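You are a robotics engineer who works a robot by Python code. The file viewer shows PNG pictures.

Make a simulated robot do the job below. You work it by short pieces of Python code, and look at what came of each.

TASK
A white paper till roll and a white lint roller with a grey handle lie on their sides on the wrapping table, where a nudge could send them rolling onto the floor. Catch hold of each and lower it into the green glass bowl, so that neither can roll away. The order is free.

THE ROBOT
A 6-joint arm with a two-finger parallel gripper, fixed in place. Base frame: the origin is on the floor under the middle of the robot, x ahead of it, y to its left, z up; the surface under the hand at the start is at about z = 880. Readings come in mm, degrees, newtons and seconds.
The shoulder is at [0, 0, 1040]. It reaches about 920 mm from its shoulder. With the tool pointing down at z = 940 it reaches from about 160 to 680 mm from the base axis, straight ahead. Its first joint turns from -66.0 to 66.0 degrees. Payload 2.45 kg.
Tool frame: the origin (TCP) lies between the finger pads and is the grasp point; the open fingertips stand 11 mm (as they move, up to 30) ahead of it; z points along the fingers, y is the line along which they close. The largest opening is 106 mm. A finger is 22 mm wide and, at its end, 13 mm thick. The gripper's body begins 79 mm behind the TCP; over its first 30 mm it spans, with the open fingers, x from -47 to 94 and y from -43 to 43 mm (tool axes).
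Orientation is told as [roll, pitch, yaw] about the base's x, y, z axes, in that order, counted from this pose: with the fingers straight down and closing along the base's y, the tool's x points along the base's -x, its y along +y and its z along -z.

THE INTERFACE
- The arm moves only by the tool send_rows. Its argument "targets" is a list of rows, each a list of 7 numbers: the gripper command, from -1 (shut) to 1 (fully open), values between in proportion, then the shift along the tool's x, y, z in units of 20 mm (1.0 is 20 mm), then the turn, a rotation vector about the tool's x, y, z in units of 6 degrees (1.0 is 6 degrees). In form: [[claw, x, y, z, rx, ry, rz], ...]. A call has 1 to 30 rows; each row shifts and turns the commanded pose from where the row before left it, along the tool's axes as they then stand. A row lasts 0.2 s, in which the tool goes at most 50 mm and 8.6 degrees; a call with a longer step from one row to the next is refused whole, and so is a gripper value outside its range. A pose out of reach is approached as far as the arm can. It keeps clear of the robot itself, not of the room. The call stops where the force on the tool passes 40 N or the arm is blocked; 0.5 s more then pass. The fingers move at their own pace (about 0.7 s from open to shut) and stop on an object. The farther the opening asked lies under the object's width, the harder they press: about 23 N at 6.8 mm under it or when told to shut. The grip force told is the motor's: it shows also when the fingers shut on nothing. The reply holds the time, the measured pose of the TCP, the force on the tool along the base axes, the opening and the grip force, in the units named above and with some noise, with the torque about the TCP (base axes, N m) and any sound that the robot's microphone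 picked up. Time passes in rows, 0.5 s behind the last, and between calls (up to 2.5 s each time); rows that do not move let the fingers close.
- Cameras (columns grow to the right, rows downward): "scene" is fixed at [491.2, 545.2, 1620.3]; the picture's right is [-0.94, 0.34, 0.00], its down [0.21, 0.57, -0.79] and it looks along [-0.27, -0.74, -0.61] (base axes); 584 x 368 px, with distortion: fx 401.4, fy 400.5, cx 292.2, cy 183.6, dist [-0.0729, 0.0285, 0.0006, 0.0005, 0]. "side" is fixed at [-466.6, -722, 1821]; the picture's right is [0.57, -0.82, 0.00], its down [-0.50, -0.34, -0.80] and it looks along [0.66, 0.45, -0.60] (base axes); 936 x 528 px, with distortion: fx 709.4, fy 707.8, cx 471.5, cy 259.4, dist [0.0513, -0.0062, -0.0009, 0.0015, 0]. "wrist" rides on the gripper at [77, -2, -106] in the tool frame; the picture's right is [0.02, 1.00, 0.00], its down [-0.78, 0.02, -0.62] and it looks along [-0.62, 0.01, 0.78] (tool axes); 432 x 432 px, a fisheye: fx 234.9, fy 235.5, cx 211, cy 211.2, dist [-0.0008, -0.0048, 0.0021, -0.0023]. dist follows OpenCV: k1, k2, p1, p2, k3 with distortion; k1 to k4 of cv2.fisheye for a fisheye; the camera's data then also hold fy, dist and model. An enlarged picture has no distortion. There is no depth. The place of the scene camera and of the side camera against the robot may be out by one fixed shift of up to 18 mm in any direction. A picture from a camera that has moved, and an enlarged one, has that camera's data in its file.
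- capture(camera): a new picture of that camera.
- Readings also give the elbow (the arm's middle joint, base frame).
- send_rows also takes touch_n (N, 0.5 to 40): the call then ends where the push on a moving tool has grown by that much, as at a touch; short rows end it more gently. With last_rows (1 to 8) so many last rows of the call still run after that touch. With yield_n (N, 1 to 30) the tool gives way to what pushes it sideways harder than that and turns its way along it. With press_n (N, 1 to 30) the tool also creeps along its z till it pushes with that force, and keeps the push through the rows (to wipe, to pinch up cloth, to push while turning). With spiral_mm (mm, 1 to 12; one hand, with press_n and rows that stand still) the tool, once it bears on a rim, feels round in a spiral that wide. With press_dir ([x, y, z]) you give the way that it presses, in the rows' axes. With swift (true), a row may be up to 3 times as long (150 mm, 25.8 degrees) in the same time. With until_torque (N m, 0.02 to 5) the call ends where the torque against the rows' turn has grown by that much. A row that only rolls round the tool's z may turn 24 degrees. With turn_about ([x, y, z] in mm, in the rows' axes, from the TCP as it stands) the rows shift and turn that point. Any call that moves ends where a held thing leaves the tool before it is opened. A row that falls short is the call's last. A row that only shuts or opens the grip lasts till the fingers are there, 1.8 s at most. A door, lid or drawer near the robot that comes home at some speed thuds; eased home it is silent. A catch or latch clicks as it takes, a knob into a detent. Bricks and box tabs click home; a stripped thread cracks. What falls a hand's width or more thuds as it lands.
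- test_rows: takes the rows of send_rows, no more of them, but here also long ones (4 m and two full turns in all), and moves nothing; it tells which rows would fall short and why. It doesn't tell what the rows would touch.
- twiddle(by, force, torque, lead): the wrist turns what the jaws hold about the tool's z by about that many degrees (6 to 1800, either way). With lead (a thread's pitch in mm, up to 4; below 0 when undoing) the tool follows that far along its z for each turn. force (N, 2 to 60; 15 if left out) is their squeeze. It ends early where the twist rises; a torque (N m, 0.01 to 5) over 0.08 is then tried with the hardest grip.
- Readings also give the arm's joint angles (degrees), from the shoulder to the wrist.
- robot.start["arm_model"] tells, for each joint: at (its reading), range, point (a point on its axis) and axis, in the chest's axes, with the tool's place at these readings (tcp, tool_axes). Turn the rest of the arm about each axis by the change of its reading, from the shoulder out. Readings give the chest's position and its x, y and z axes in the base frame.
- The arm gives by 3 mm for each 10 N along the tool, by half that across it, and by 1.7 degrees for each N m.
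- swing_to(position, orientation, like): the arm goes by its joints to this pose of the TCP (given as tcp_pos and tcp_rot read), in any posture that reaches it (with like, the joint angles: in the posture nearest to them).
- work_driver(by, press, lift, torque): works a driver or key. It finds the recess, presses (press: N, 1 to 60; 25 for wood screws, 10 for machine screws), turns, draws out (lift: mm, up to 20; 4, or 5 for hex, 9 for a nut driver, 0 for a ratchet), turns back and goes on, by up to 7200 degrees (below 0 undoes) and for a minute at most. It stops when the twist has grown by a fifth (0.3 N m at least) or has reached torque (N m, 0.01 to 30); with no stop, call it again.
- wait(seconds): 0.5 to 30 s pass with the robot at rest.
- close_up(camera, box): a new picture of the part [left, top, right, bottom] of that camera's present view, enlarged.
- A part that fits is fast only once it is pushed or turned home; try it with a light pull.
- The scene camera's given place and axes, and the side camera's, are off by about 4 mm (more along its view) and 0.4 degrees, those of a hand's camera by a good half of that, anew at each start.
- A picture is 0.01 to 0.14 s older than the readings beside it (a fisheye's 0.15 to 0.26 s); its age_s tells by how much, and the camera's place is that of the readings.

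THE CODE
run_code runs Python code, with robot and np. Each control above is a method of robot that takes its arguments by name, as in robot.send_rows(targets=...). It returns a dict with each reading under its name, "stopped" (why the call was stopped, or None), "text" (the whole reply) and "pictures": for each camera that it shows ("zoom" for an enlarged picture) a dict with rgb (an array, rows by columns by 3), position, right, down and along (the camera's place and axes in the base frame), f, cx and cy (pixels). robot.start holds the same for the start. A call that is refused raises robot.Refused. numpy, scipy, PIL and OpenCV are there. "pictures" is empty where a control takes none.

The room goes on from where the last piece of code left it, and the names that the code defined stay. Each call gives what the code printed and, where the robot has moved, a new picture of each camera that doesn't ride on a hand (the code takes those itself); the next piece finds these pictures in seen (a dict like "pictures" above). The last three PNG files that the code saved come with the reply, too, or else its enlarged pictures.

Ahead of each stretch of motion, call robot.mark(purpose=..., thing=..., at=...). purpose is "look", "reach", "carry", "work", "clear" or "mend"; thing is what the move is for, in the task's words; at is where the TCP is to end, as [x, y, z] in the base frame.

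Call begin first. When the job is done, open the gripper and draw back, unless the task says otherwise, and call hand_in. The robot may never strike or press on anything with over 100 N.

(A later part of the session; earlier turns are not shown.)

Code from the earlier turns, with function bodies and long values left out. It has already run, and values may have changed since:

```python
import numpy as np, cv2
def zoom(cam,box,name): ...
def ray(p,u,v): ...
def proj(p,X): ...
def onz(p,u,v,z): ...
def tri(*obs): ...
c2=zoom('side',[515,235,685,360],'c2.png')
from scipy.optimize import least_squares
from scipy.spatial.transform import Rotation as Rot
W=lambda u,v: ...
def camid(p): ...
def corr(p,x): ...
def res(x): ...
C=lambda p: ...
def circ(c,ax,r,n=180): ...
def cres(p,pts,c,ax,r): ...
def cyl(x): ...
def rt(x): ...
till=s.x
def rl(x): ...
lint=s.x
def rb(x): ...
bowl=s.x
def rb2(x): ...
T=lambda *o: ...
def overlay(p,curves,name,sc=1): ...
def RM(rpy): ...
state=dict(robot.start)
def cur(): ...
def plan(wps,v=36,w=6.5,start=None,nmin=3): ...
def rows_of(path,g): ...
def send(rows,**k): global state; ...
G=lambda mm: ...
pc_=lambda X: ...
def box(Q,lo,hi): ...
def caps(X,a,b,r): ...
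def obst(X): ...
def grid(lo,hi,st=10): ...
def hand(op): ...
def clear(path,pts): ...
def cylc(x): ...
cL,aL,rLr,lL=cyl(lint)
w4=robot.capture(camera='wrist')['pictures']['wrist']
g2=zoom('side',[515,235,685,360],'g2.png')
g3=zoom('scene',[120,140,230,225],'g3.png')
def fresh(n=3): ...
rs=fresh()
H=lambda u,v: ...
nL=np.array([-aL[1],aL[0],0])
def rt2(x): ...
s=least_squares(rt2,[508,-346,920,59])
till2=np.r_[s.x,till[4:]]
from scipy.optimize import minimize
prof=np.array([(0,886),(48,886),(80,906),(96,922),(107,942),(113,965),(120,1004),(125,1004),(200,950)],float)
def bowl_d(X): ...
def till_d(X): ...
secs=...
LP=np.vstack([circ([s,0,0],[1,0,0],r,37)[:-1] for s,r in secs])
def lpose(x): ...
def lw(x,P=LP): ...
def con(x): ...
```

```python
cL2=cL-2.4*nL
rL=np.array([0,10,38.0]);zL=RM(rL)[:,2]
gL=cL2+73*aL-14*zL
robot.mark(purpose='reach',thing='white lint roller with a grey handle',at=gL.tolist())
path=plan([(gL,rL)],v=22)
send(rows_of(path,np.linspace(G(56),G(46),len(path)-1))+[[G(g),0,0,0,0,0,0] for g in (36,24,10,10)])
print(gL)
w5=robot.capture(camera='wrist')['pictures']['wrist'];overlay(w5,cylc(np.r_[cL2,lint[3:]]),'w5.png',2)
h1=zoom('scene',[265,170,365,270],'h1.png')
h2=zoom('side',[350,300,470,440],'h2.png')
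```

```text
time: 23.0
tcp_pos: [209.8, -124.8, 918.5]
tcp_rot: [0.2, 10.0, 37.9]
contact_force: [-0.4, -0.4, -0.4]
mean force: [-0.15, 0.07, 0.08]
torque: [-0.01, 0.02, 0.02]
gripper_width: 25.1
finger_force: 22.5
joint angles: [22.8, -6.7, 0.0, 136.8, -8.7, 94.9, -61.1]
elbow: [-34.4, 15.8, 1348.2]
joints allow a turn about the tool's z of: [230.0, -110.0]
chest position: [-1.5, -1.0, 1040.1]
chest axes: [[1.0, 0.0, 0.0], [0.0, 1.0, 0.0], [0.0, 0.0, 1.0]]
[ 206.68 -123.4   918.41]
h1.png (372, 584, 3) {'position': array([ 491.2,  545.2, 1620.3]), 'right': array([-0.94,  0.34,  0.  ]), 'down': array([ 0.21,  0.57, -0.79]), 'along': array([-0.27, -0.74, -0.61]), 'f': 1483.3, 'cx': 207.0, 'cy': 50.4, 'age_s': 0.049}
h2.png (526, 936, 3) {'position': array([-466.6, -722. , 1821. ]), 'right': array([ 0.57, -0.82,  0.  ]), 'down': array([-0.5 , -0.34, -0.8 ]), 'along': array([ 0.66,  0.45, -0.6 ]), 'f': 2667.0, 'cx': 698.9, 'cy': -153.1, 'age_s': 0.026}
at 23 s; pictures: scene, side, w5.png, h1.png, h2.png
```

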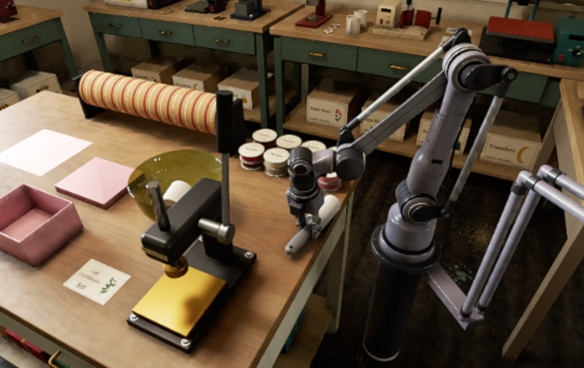

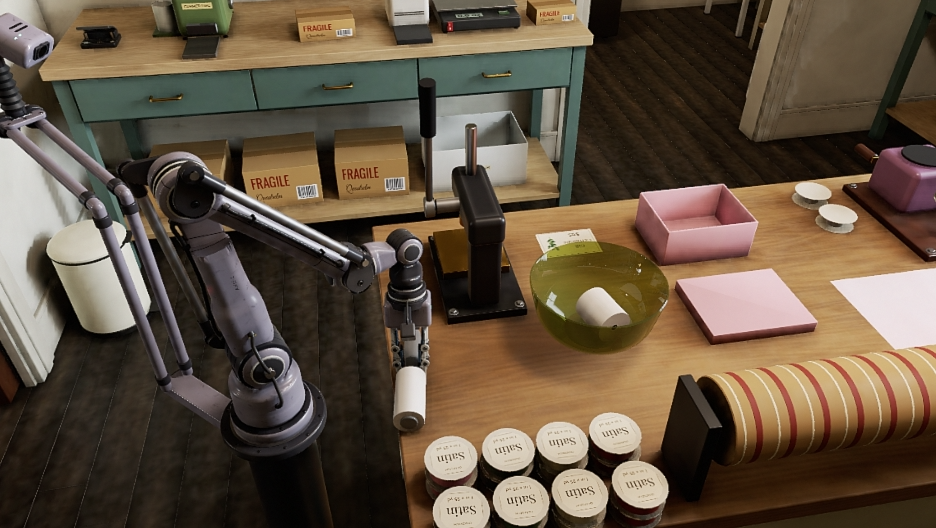

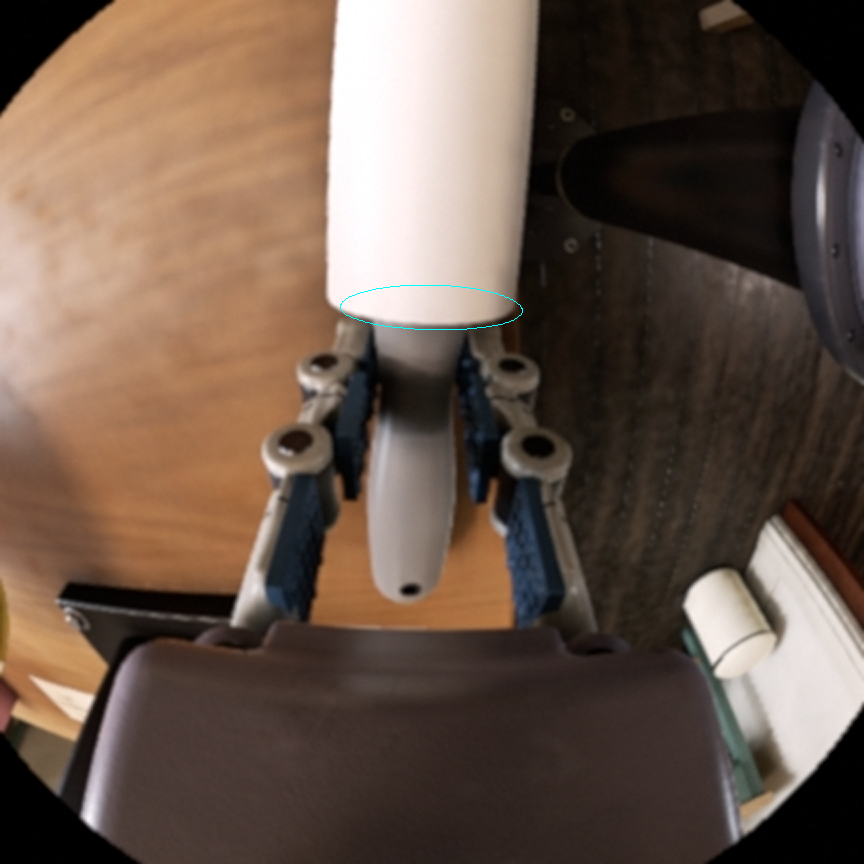

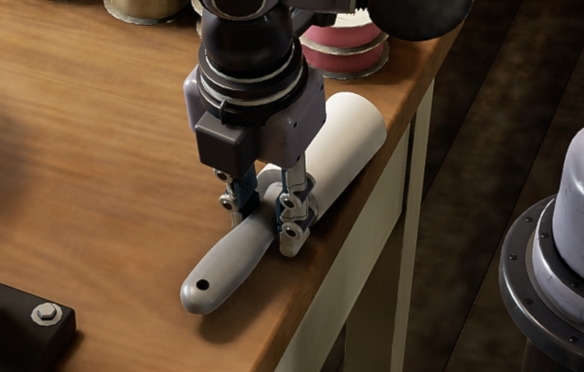

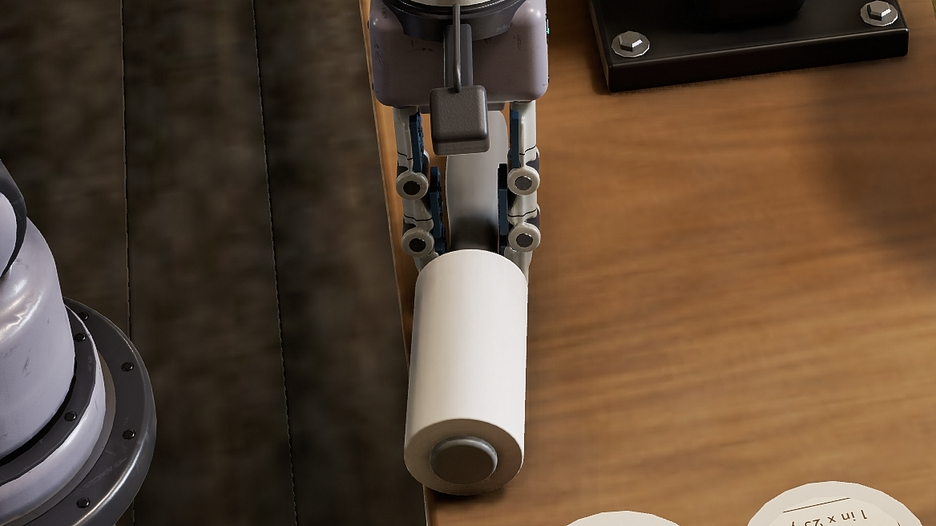

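```python
p_now,r_now=cur();Rn=RM(r_now)
cT=Rn.T@(cL2-p_now);cT[1]=0
RLT=RM([0,10,0]).T   # lint axes in the tool frame
LPT=LP@RLT.T+cT
def tool_for(x):
    r=np.array([0,10-x[4],x[3]]);return x[:3]-RM(r)@cT,r
xF=np.array([441.3,-351.5,959,33,14]);pF,rF=tool_for(xF);print(cT,pF,rF,con(xF))
above=pF+[0,0,88]
path=plan([(p_now+[6,-6,60],r_now),([270,-215,1060],[0,7,37]),([385,-300,1108],[0,2,35]),(above+[-30,0,22],[0,-3,33.3]),(above,rF)],v=36)
cl=clear(path[2:],np.vstack([hand(25),LPT]));print(len(path),cl)
for p,r in path:print(p,r)
t=robot.test_rows(targets=rows_of(path+[(pF,rF)],G(10)))['text'];print(t)
if min(v[0] for k,v in cl.items() if k not in('table','rim'))>30 and cl['rim'][0]>12 and 'every row' in t:
    robot.mark(purpose='carry',thing='white lint roller with a grey handle',at=pF.tolist())
    send(rows_of(path,G(10)))
    def lintc():
        p,r=cur();R=RM(r);return [(circ([s,0,0],[1,0,0],rr)@RLT.T+cT)@R.T+p for s,rr in[(-50,25.6),(50,25.6),(125,15.5),(171,3)]]
    w6=robot.capture(camera='wrist')['pictures']['wrist'];overlay(w6,lintc()[1:]+cylc(till2)+[circ([bowl[0],bowl[1],886],[0,0,1],52),circ(bowl[:3],[0,0,1],bowl[3])],'w6.png',2)
    i1=robot.close_up(camera='side',box=[500,180,700,360])['pictures']['zoom'];overlay(C(i1),lintc(),'i1.png')
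    i2=robot.close_up(camera='scene',box=[110,110,250,230])['pictures']['zoom'];overlay(C(i2),lintc(),'i2.png',2)
```

```text
[73.45  0.   27.05] [ 501.17 -312.62  991.11] [ 0. -4. 33.] [ 1.    0.17 11.51 21.99 31.95 40.92 48.92 54.21 57.23 60.26 75.87 76.05
 57.87 36.38 19.1   6.65  2.11  1.1  58.72 50.15 38.47 27.19 16.66  8.92
  6.33  4.25  3.02  2.23 15.34 16.55 20.88 39.3  57.44 72.05 80.03 86.06]
16 {'table': (37, 0), 'base': (78, 0), 'gold': (159, 0), 'col': (60, 7), 'head': (60, 7), 'hub': (141, 3), 'lever': (112, 1), 'ram': (213, 13), 'rim': (20, 12)}
[ 209.8 -124.8  918.5] [ 0.2 10.  37.9]
[ 210.46 -124.89  930.91] [ 0.2 10.  37.9]
[ 212.29 -126.13  955.14] [ 0.2 10.  37.9]
[ 218.14 -134.52  987.91] [ 0.2   9.96 37.89]
[ 229.18 -153.1  1014.75] [ 0.14  9.4  37.73]
[ 244.69 -178.47 1036.68] [ 0.06  8.41 37.44]
[ 263.71 -206.57 1054.98] [ 0.    7.31 37.1 ]
[ 285.34 -233.57 1070.87] [ 0.    6.31 36.75]
[ 309.56 -257.58 1084.62] [ 0.    5.26 36.33]
[ 336.81 -277.88 1095.97] [ 0.    4.09 35.83]
[ 367.54 -293.75 1104.65] [ 0.    2.77 35.29]
[ 402.13 -304.52 1110.29] [ 0.    1.11 34.68]
[ 438.57 -310.44 1110.44] [ 0.   -1.2  33.89]
[ 472.41 -312.65 1100.46] [ 0.   -3.05 33.28]
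[ 491.92 -312.75 1086.92] [ 0.   -3.75 33.07]
[ 501.17 -312.62 1079.11] [ 0. -4. 33.]
every row is in reach
time: 26.4
tcp_pos: [503.1, -312.0, 1076.6]
tcp_rot: [-0.2, -3.8, 33.2]
contact_force: [0.2, 0.2, -1.6]
torque: [0.03, -0.06, 0.03]
gripper_width: 25.1
finger_force: 21.8
joint angles: [33.1, 39.5, 0.0, 85.7, 3.5, 88.4, -66.4]
elbow: [166.9, -107.5, 1280.2]
joints allow a turn about the tool's z of: [230.0, -100.0]
chest position: [-1.5, -1.0, 1040.1]
chest axes: [[1.0, 0.0, 0.0], [0.0, 1.0, 0.0], [0.0, 0.0, 1.0]]
at 26 s; pictures: scene, side, w6.png, i1.png, i2.png
```

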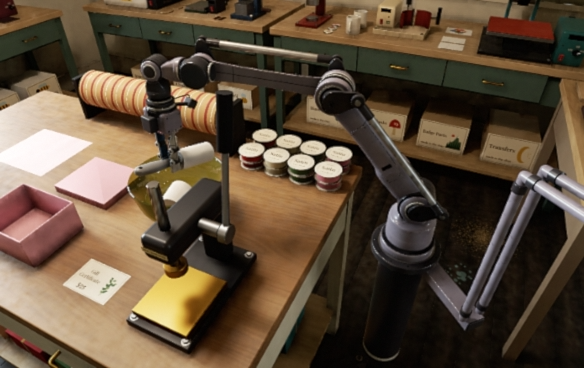

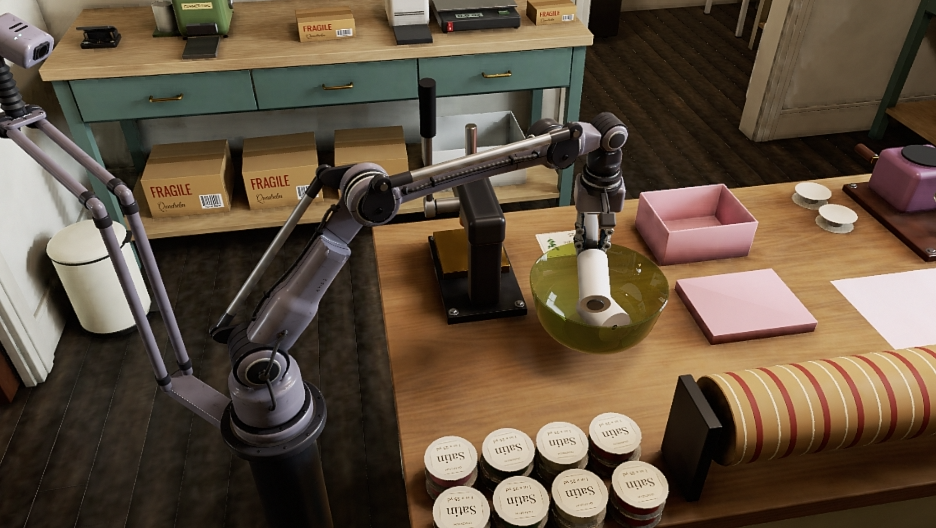

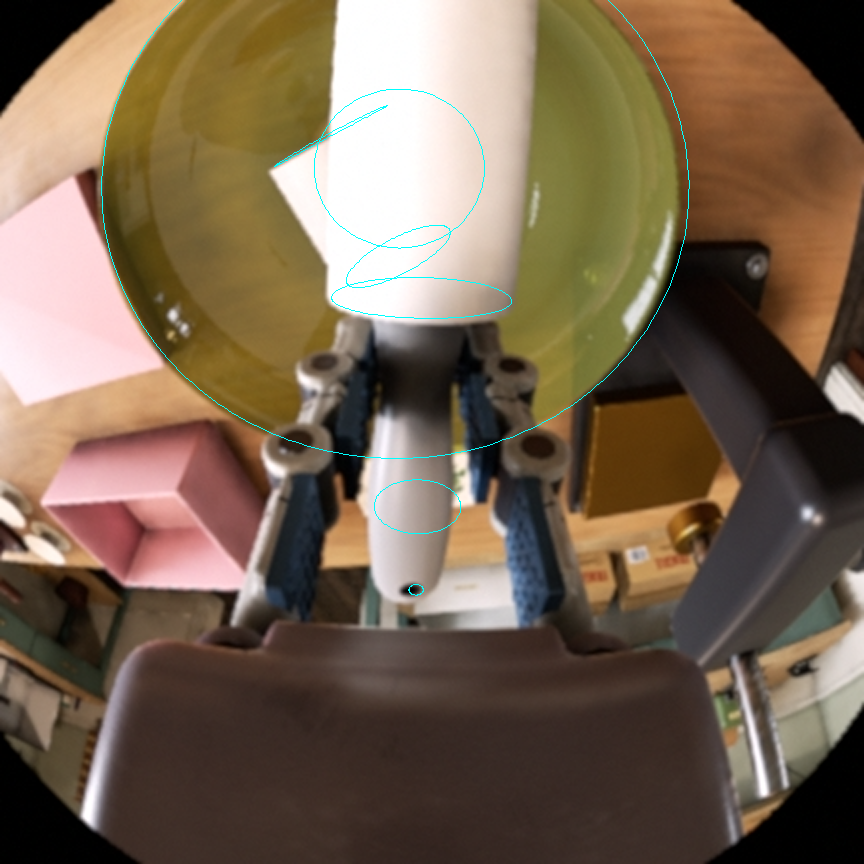

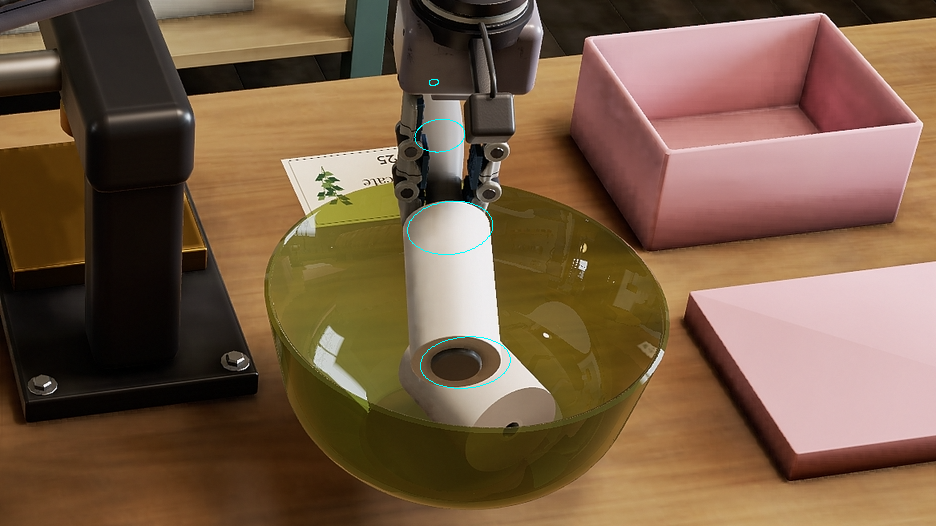

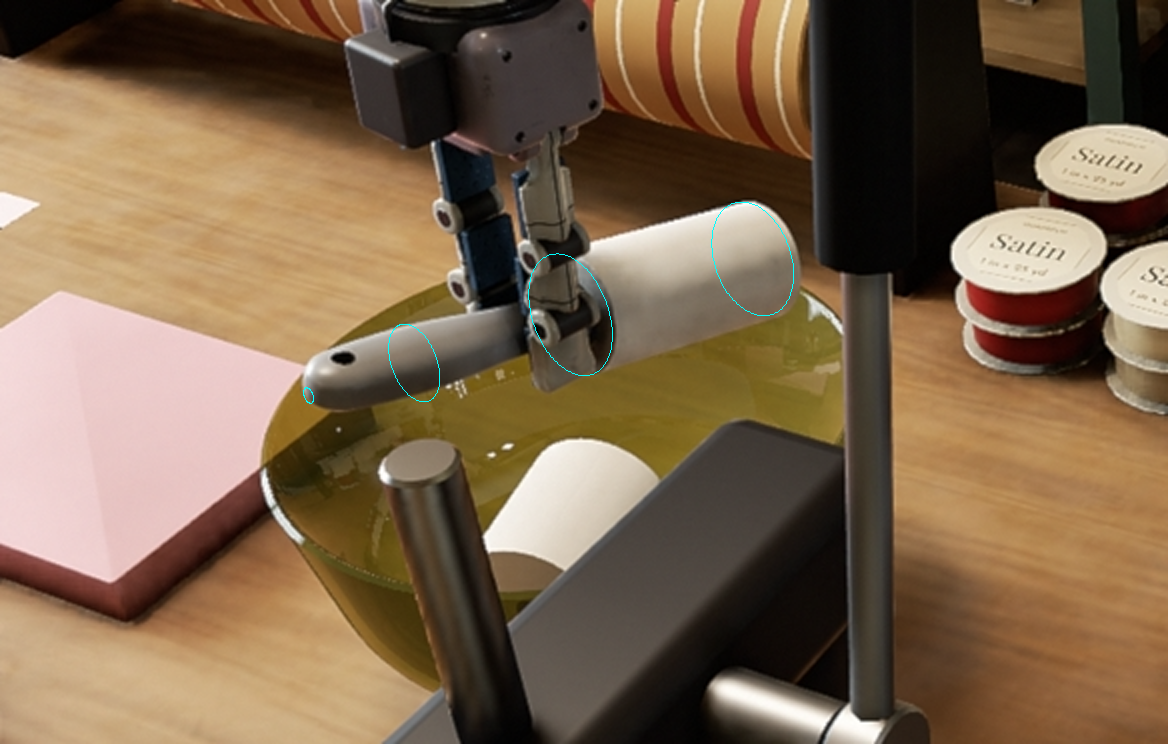

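```python
a33=np.array([np.cos(np.radians(33)),np.sin(np.radians(33)),0]);n33=np.array([-a33[1],a33[0],0])
pF2=pF-2.5*n33-1*a33
path=plan([(pF2+[0,0,20]-2*a33,rF)],v=20)
send(rows_of(path,G(10)))
if state['stopped'] is None:
    p0=path[-1][0]
    pts=[p0+(pF2-p0)*k/7 for k in range(8)]+[pF2-[0,0,2*k] for k in range(1,8)]
    send(rows_of([(p,rF) for p in pts],G(10)),touch_n=1.8)
print(pF2,robot.wait(seconds=0.5)['text'])
w7=robot.capture(camera='wrist')['pictures']['wrist'];overlay(w7,[],'w7.png',2)
i1=zoom('side',[515,215,685,360],'i1.png')
i2=robot.close_up(camera='scene',box=[110,130,240,230])['pictures']['zoom'];overlay(C(i2),[],'i2.png',2)
```

```text
time: 28.0
tcp_pos: [498.9, -316.5, 1013.4]
tcp_rot: [0.1, -4.6, 32.9]
contact_force: [3.8, -0.5, 0.3]
torque: [-0.01, -0.04, 0.1]
gripper_width: 25.1
finger_force: 22.6
joint angles: [34.0, 39.5, 0.0, 98.5, 4.2, 88.3, -67.0]
elbow: [165.8, -107.1, 1284.3]
joints allow a turn about the tool's z of: [240.0, -100.0]
chest position: [-1.4, -1.0, 1040.1]
chest axes: [[1.0, 0.0, -0.0001], [0.0, 1.0, 0.0], [0.0001, 0.0, 1.0]]
time: 28.9
tcp_pos: [499.4, -315.3, 1012.0]
tcp_rot: [0.0, -4.6, 32.8]
contact_force: [3.5, 0.1, -0.1]
torque: [-0.01, -0.06, 0.06]
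gripper_width: 25.1
finger_force: 22.2
joint angles: [34.0, 39.6, 0.0, 98.8, 4.4, 88.2, -66.9]
elbow: [165.8, -107.1, 1284.3]
joints allow a turn about the tool's z of: [240.0, -100.0]
chest position: [-1.4, -1.0, 1040.1]
chest axes: [[1.0, 0.0, -0.0001], [0.0, 1.0, 0.0], [0.0001, 0.0, 1.0]]
stopped in row 2: the force on the tool changed by as much as was asked; the commanded pose now lies on the row's line, as far along as the tool got
[ 501.69 -315.26  991.11] time: 29.4
tcp_pos: [499.4, -315.3, 1012.0]
tcp_rot: [0.0, -4.6, 32.8]
contact_force: [3.6, 0.6, 0.8]
mean force: [3.0, 0.21, -0.3]
torque: [0.04, -0.07, 0.04]
gripper_width: 25.1
finger_force: 22.3
joint angles: [34.0, 39.6, 0.0, 98.8, 4.4, 88.3, -66.9]
elbow: [167.6, -110.9, 1279.2]
chest position: [-1.4, -1.0, 1040.1]
chest axes: [[1.0, 0.0, -0.0001], [0.0, 1.0, 0.0], [0.0001, 0.0, 1.0]]
i1.png (526, 936, 3) {'position': array([-466.6, -722. , 1821. ]), 'right': array([ 0.57, -0.82,  0.  ]), 'down': array([-0.5 , -0.34, -0.8 ]), 'along': array([ 0.66,  0.45, -0.6 ]), 'f': 2569.2, 'cx': 5.0, 'cy': 160.9, 'age_s': 0.037}
at 29 s; pictures: scene, side, w7.png, i1.png, i2.png
```

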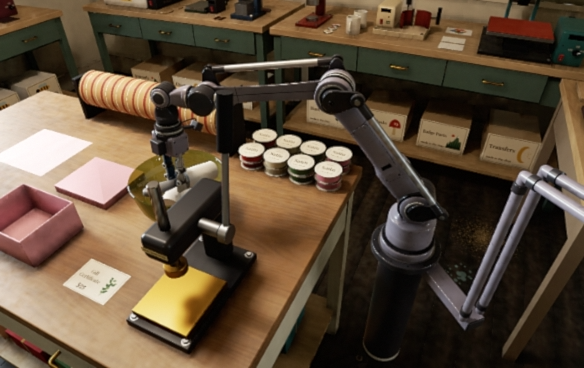

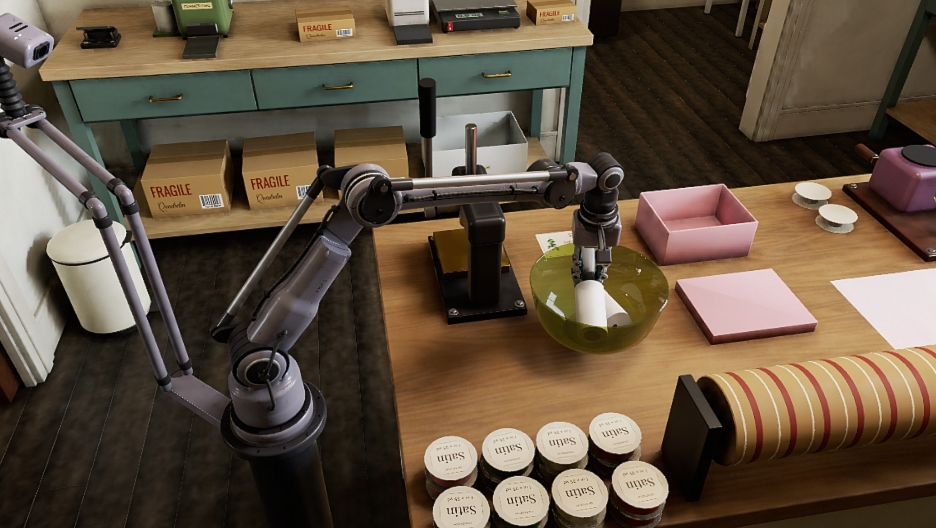

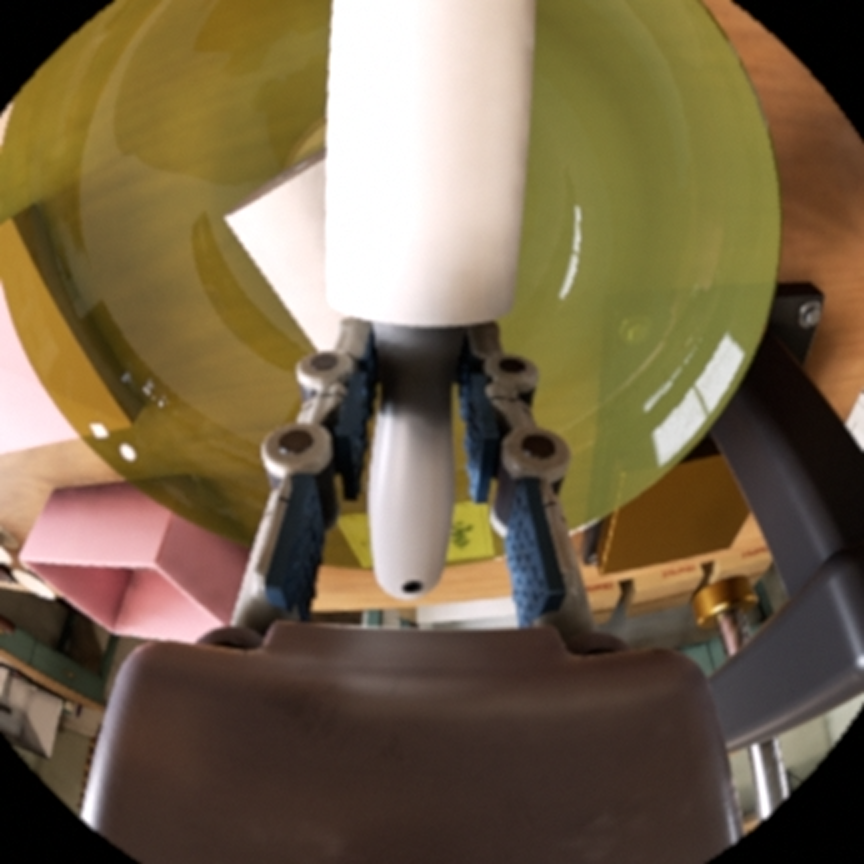

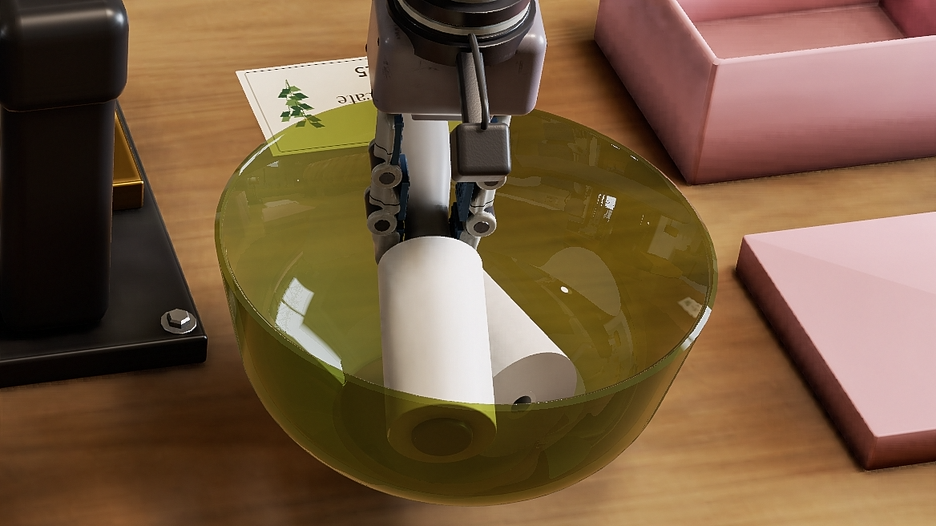

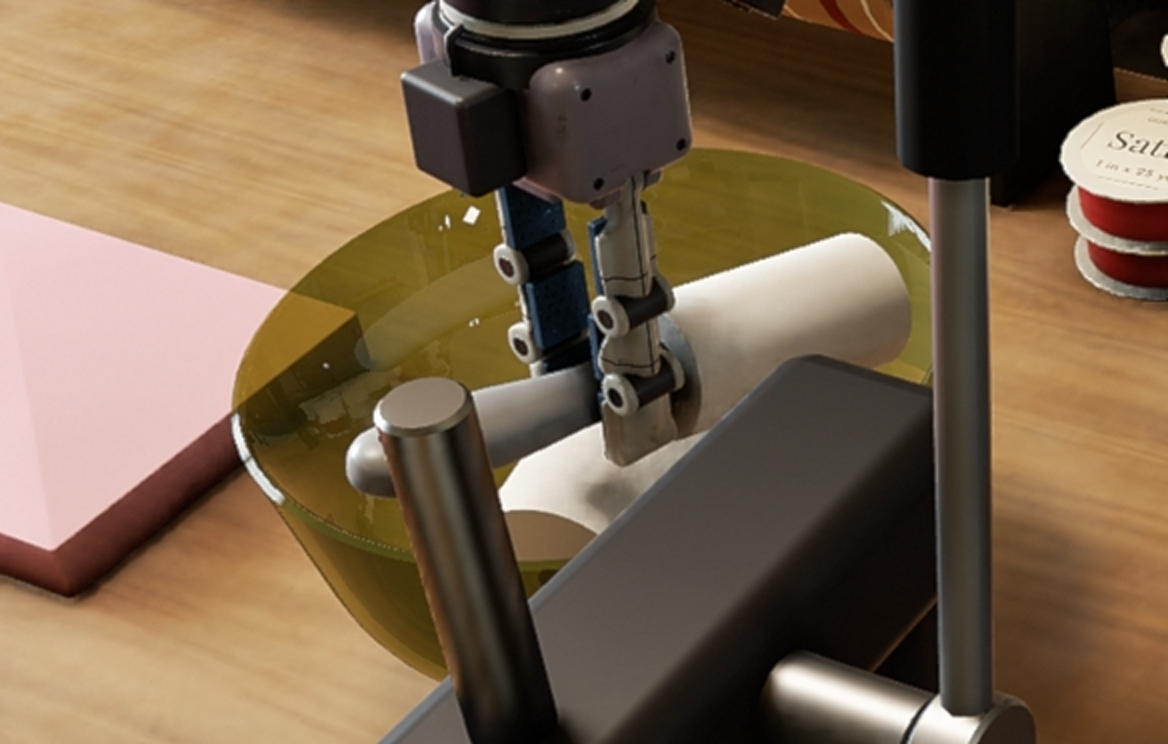

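```python
p_now,r_now=cur()
def rl3(x):
    c=x[:3];ax=lpose(x).apply([1,0,0]);r=25.6;A=c+ax*49.7;B=c-ax*49.7
    o=cres(C(i1),[(388,432),(440,461),(496,433),(415,456),(470,456)],B,ax,r)+cres(C(i1),[(380,260),(400,243),(432,237),(465,243),(481,259)],A,ax,r)
    o+=cres(C(i2),[H(*q) for q in[(860,234),(893,258),(911,310),(900,350)]],B,ax,r)+cres(C(i2),[H(*q) for q in[(680,327),(700,370),(700,415)]],A,ax,r)
    o+=list((proj(C(i2),c+ax*160)[0]-H(377,464))*.5)
    o+=list((proj(w7,c+ax*160)[0]-H(410,568))*.5)
    return o
s=least_squares(rl3,[440,-353,980,33,14]);print(s.x,s.fun);xN=s.x
xM=np.r_[p_now+RM(r_now)@cT,r_now[2],10-r_now[1]];print(xM)
for x in(xN,xM):
    X=lw(x);d=bowl_d(X);i=d.argmin();print(con(x)[:3],X[i],np.linalg.norm(X[i,:2]-bowl[:2]),'tip',np.linalg.norm(lw(x,[171,0,0])[:2]-bowl[:2]),lw(x,[171,0,0])[2])
def rb(x):
    c=x[:3];ax=np.array([0,0,1.]);r=x[3]
    o=cres(C(c2),[(175,180),(200,112),(300,45),(380,29),(560,45),(660,92),(730,160),(757,235),(700,337),(600,382),(480,391),(350,370),(240,305)],c,ax,r)
    o+=cres(C(g3),[(83,205),(115,128),(200,73),(340,43),(430,54),(480,78),(110,254),(170,284),(270,293)],c,ax,r)
    o+=cres(w6,[H(*q) for q in [(101,190),(130,60),(165,365),(250,425),(680,190),(650,60),(650,310),(560,405)]],c,ax,r)
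    o+=cres(w7,[H(*q) for q in [(781,220),(745,60),(750,365),(650,487),(580,527),(240,540),(130,485),(30,390)]],c,ax,r)
    return o
s=least_squares(rb,bowl);print('bowl',s.x,s.fun)
```

```text
[ 435.89 -352.57  981.34   31.47   13.18] [-0.01 -0.67 -0.21 -1.87 -0.55  0.39 -0.53 -1.68 -0.95 -0.42 -0.93 -0.24
 -0.56 -0.68  0.73  1.    0.57  1.03  0.23  1.36  0.2 ]
[ 439.68 -353.79  979.15   32.8    14.6 ]
[ 1.76  1.71 13.27] [ 380.35 -357.01  974.27] 112.93133620051128 tip 112.06630792262368 1020.3472430094029
[ 4.6   4.58 16.16] [ 384.41 -359.41  970.84] 109.39959755363932 tip 113.70363154748192 1022.2503691065684
bowl [ 493.27 -337.96 1003.57  124.99] [ 0.75  0.72  0.76 -0.5  -0.68 -2.65 -3.75 -2.51 -1.69 -0.49 -0.12  3.25
  1.38 -1.28 -1.98 -2.66 -1.55 -0.09  1.26  0.13  1.06  2.   -1.84  0.97
  1.93 -0.53 -2.69 -0.31 -2.65 -3.95 -0.86  0.34  0.7   1.71  0.02 -0.21
  4.32 11.7 ]
at 29 s; pictures: none, as the robot has not moved
```

```python
bowl=np.array([493.,-338,1003.7,124.5])
cT2=RM(r_now).T@(xN[:3]-p_now)
def tool_for2(x):
    r=r_now+[0,-(x[4]-xN[4]),x[3]-xN[3]];return x[:3]-RM(r)@cT2,r
xa=np.array([441.5,-351.5,971,31.8,14]);xe=np.array([444.3,-350.3,956,32,15])
for x in (xa,(xa+xe)/2,xe):
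    c=con(x);print(c[:2],c[14:18],c[18:].min(),tool_for2(x))
send(rows_of([tool_for2(xN+(xa-xN)*k) for k in(0,.5,1)],G(10)))
if np.linalg.norm(state['contact_force'])<3:
    pts=[xa+(xe-xa)*k/6 for k in range(7)]+[xe+[.5*k,0,-2*k,0,0] for k in range(1,4)]
    send(rows_of([tool_for2(x) for x in pts],G(10)),touch_n=1.8)
print(robot.wait(seconds=0.5)['text'])
w7=robot.capture(camera='wrist')['pictures']['wrist'];overlay(w7,[],'w7.png',2)
i1=zoom('side',[515,215,685,360],'i1.png')
i2=robot.close_up(camera='scene',box=[110,130,240,230])['pictures']['zoom'];overlay(C(i2),[],'i2.png',2)
```

```text
[3.85 3.66] [21.96  9.55  5.03  6.32] 12.219672732051343 (array([ 504.42, -314.11, 1002.7 ]), array([ 0.  , -5.42, 33.13]))
[3.41 2.77] [19.62  7.25  2.77  1.82] 5.670972928990196 (array([ 505.52, -313.55,  995.84]), array([ 0.  , -5.92, 33.23]))
[1.29 0.48] [17.29  4.95  0.52 -0.37] -0.9578513463567333 (array([ 506.62, -313.  ,  988.97]), array([ 0.  , -6.42, 33.33]))
time: 30.3
tcp_pos: [501.8, -313.9, 1002.6]
tcp_rot: [0.0, -4.7, 32.8]
contact_force: [-0.6, -0.8, -0.4]
torque: [0.05, -0.04, -0.02]
gripper_width: 25.1
finger_force: 22.5
joint angles: [33.7, 40.5, 0.0, 99.9, 4.4, 88.2, -66.7]
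elbow: [170.3, -114.4, 1277.6]
joints allow a turn about the tool's z of: [240.0, -100.0]
chest position: [-1.5, -1.0, 1040.1]
chest axes: [[1.0, 0.0, 0.0], [0.0, 1.0, 0.0], [0.0, 0.0, 1.0]]
time: 32.3
tcp_pos: [506.1, -314.0, 988.5]
tcp_rot: [0.3, -6.1, 33.4]
contact_force: [-0.3, 0.5, -0.8]
torque: [0.08, -0.07, -0.04]
gripper_width: 25.1
finger_force: 22.9
joint angles: [34.0, 41.1, 0.0, 102.4, 5.9, 87.9, -67.5]
elbow: [170.5, -114.4, 1276.5]
joints allow a turn about the tool's z of: [240.0, -100.0]
chest position: [-1.5, -1.0, 1040.1]
chest axes: [[1.0, 0.0, 0.0], [0.0, 1.0, 0.0], [0.0, 0.0, 1.0]]
stopped in row 8: the force on the tool changed by as much as was asked; the commanded pose now lies on the row's line, as far along as the tool got
time: 32.8
tcp_pos: [506.1, -313.9, 988.5]
tcp_rot: [0.3, -6.1, 33.4]
contact_force: [-0.6, 0.2, -2.3]
mean force: [0.05, -0.31, -1.26]
torque: [0.01, -0.06, -0.02]
gripper_width: 25.1
finger_force: 22.1
joint angles: [34.0, 41.1, 0.0, 102.4, 5.9, 87.9, -67.5]
elbow: [170.5, -114.4, 1276.5]
chest position: [-1.5, -1.0, 1040.1]
chest axes: [[1.0, 0.0, 0.0], [0.0, 1.0, 0.0], [0.0, 0.0, 1.0]]
i1.png (526, 936, 3) {'position': array([-466.6, -722. , 1821. ]), 'right': array([ 0.57, -0.82,  0.  ]), 'down': array([-0.5 , -0.34, -0.8 ]), 'along': array([ 0.66,  0.45, -0.6 ]), 'f': 2569.2, 'cx': 5.0, 'cy': 160.9, 'age_s': 0.031}
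at 33 s; pictures: scene, side, w7.png, i1.png, i2.png
```

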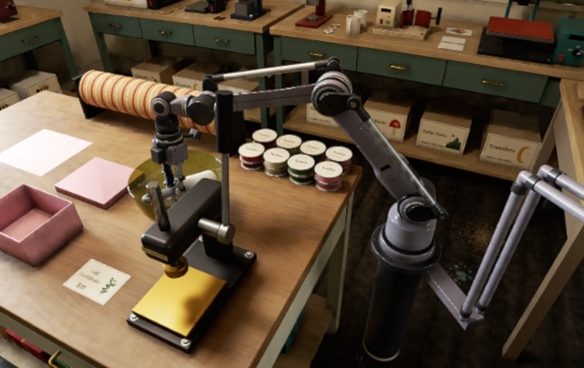

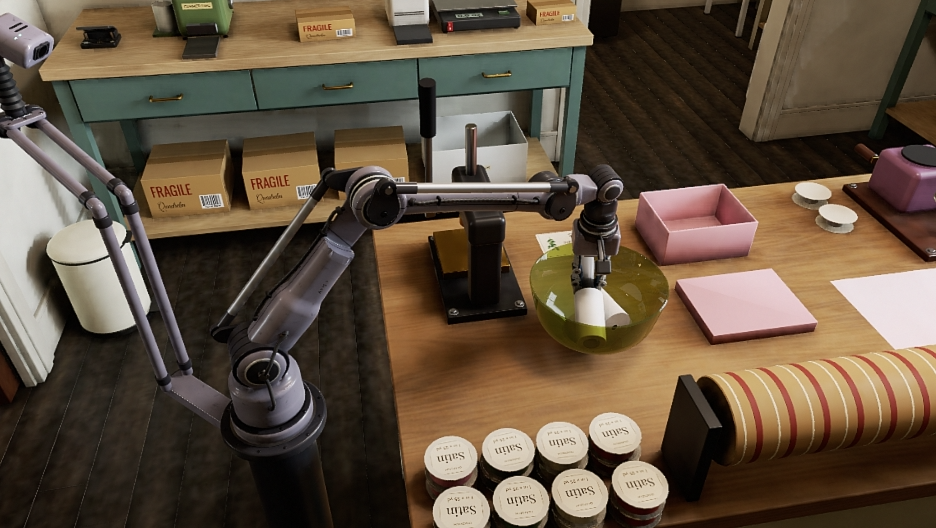

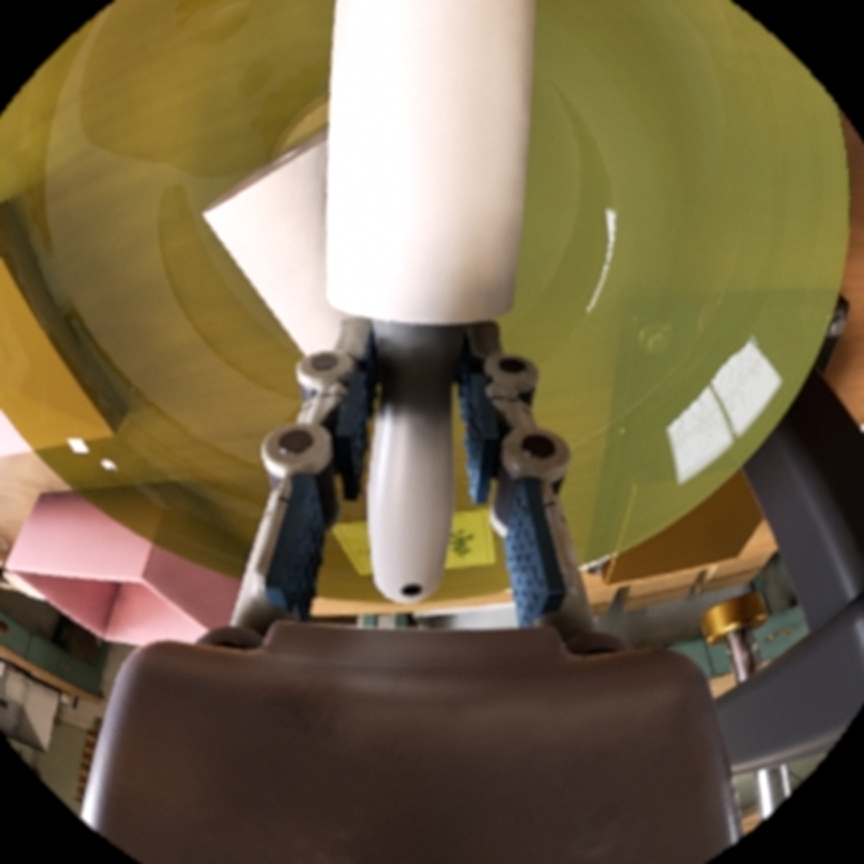

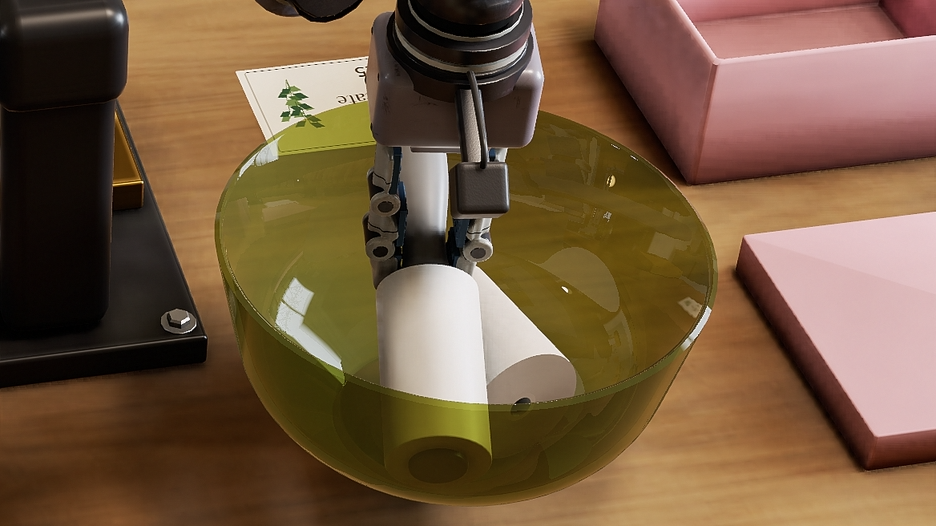

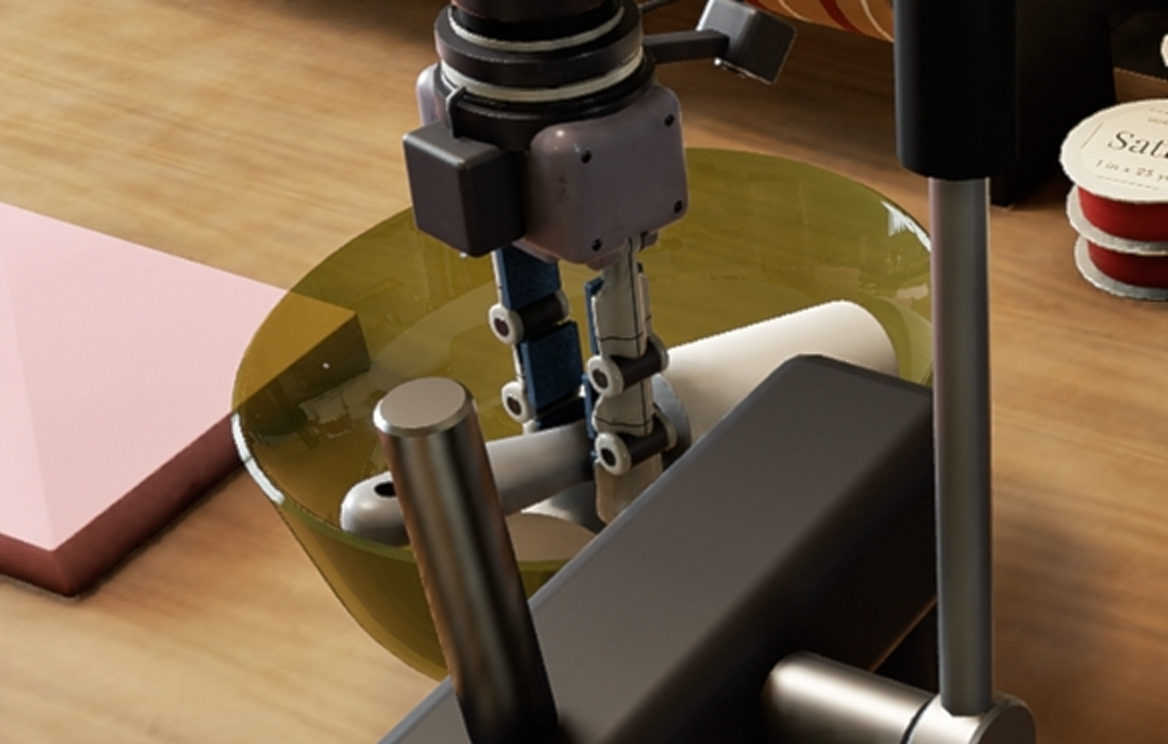

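```python
p_now,r_now=cur()
endp=np.array([465.,-325,1150])
robot.mark(purpose='clear',thing='white lint roller with a grey handle',at=endp.tolist())
path=plan([(p_now+[0,0,60],r_now),(endp,[0,0,r_now[2]])],v=32)
print(clear(path,hand(50)))
send([[G(g),0,0,0,0,0,0] for g in (30,40,48)]+rows_of(path,np.r_[[G(48)]*3,np.linspace(G(55),1,len(path)-4)]))
w8=robot.capture(camera='wrist')['pictures']['wrist'];overlay(w8,[],'w8.png',2)
j1=zoom('side',[515,235,685,360],'j1.png')
j2=robot.close_up(camera='scene',box=[110,130,240,230])['pictures']['zoom'];overlay(C(j2),[],'j2.png',2)
```

```text
{'table': (81, 0), 'base': (95, 0), 'gold': (162, 0), 'col': (105, 5), 'head': (105, 5), 'hub': (198, 0), 'lever': (225, 8), 'ram': (215, 1), 'rim': (44, 1)}
time: 36.3
tcp_pos: [465.1, -323.5, 1151.2]
tcp_rot: [-0.1, -0.2, 33.4]
contact_force: [-0.8, 0.4, 0.3]
torque: [0.02, 0.01, -0.02]
gripper_width: 105.8
finger_force: 0.1
joint angles: [34.9, 38.4, 0.0, 71.3, 0.2, 89.9, -68.3]
elbow: [159.2, -115.1, 1283.3]
joints allow a turn about the tool's z of: [240.0, -100.0]
chest position: [-1.5, -1.0, 1040.1]
chest axes: [[1.0, 0.0, 0.0], [0.0, 1.0, 0.0], [0.0, 0.0, 1.0]]
j1.png (526, 936, 3) {'position': array([-466.6, -722. , 1821. ]), 'right': array([ 0.57, -0.82,  0.  ]), 'down': array([-0.5 , -0.34, -0.8 ]), 'along': array([ 0.66,  0.45, -0.6 ]), 'f': 2979.3, 'cx': -68.8, 'cy': 102.7, 'age_s': 0.021}
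at 36 s; pictures: scene, side, w8.png, j1.png, j2.png
```

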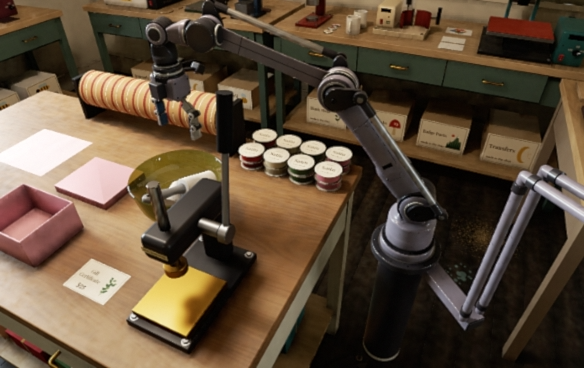

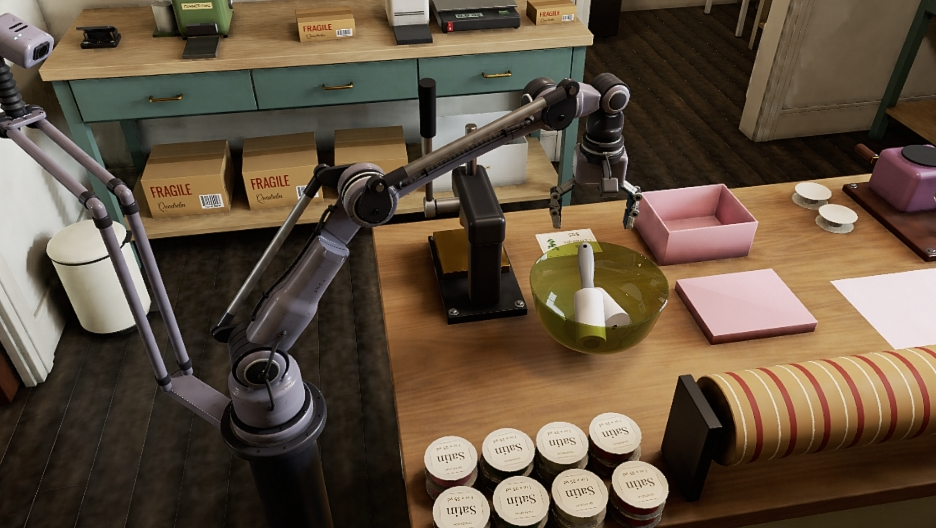

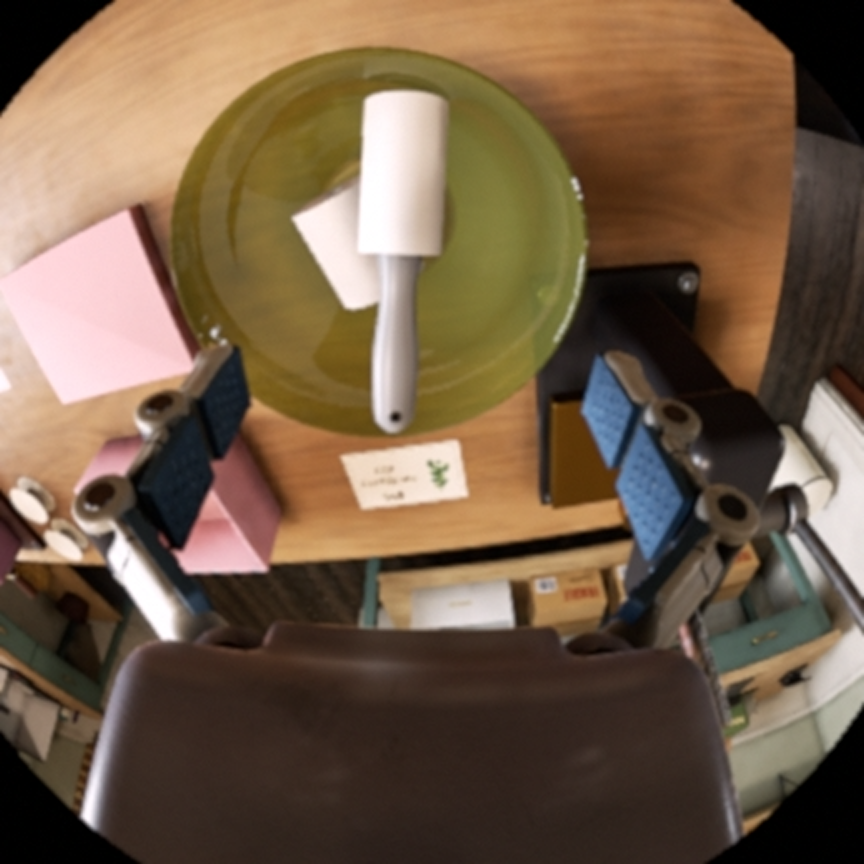

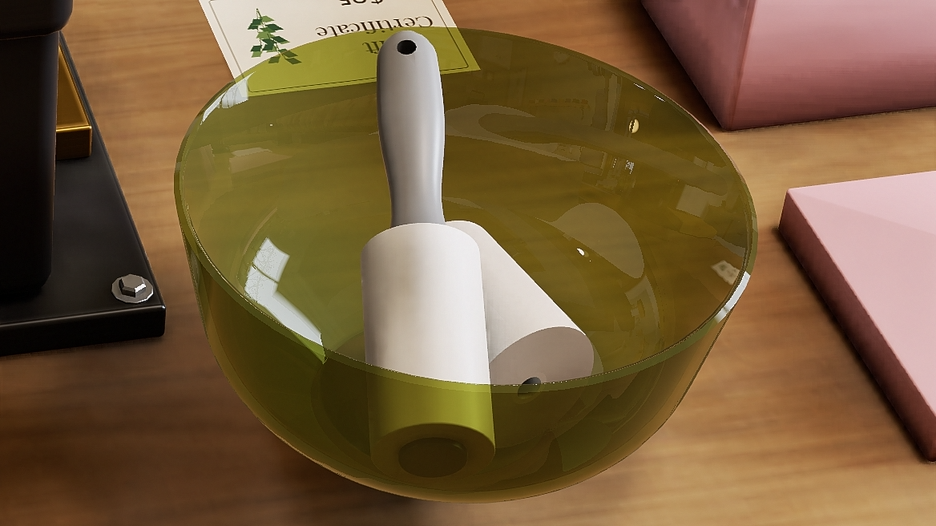

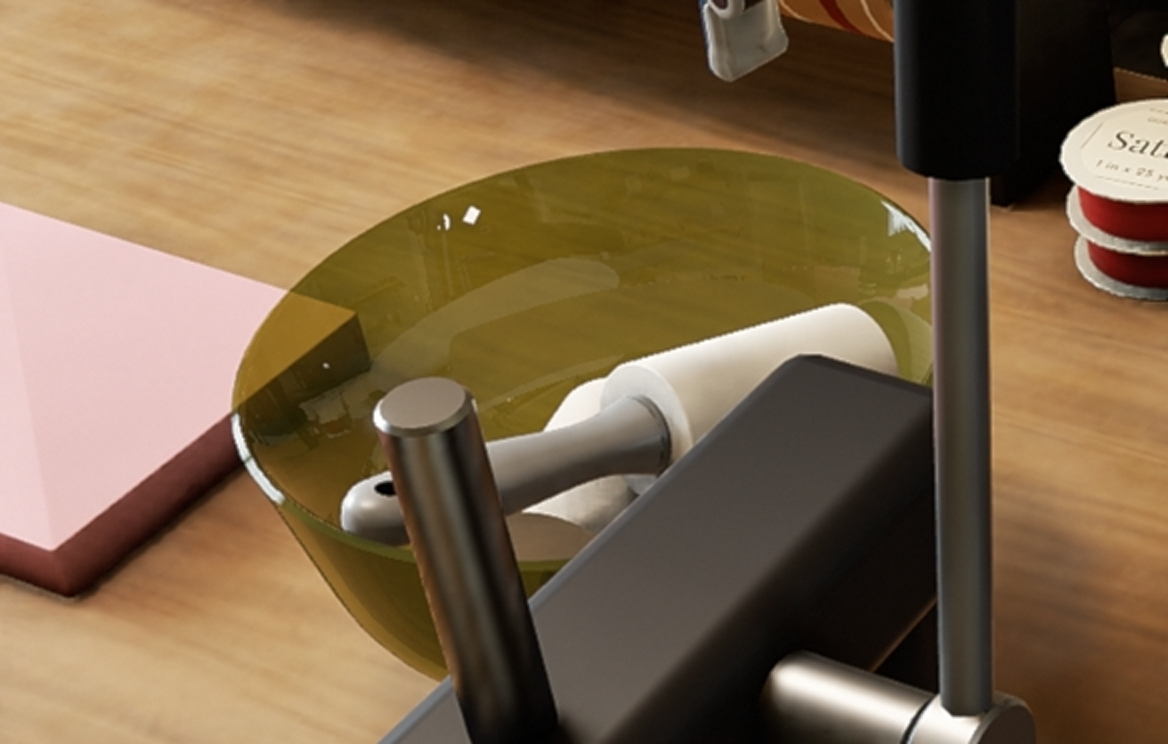

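```python
print(robot.wait(seconds=2)['text'])
j3=zoom('side',[515,235,685,360],'j3.png')
gr=lambda p:cv2.cvtColor(p['rgb'],cv2.COLOR_RGB2GRAY)[20:480,350:600].astype(np.float32)
print(cv2.phaseCorrelate(gr(j1),gr(j3)))
```

```text
time: 38.3
tcp_pos: [465.3, -323.4, 1151.0]
tcp_rot: [-0.1, -0.2, 33.4]
contact_force: [-0.3, 0.0, -0.2]
mean force: [-0.08, 0.01, 0.09]
torque: [0.0, 0.02, 0.01]
gripper_width: 105.8
finger_force: 0.1
joint angles: [34.9, 38.4, 0.0, 71.4, 0.3, 89.9, -68.2]
elbow: [159.2, -115.1, 1283.3]
chest position: [-1.5, -1.0, 1040.1]
chest axes: [[1.0, 0.0, 0.0], [0.0, 1.0, 0.0], [0.0, 0.0, 1.0]]
j3.png (526, 936, 3) {'position': array([-466.6, -722. , 1821. ]), 'right': array([ 0.57, -0.82,  0.  ]), 'down': array([-0.5 , -0.34, -0.8 ]), 'along': array([ 0.66,  0.45, -0.6 ]), 'f': 2979.3, 'cx': -68.8, 'cy': 102.7, 'age_s': 0.049}
((0.0003152534239063698, 0.00435211620924747), 0.9889990864753723)
at 38 s; pictures: scene, side, j3.png
```

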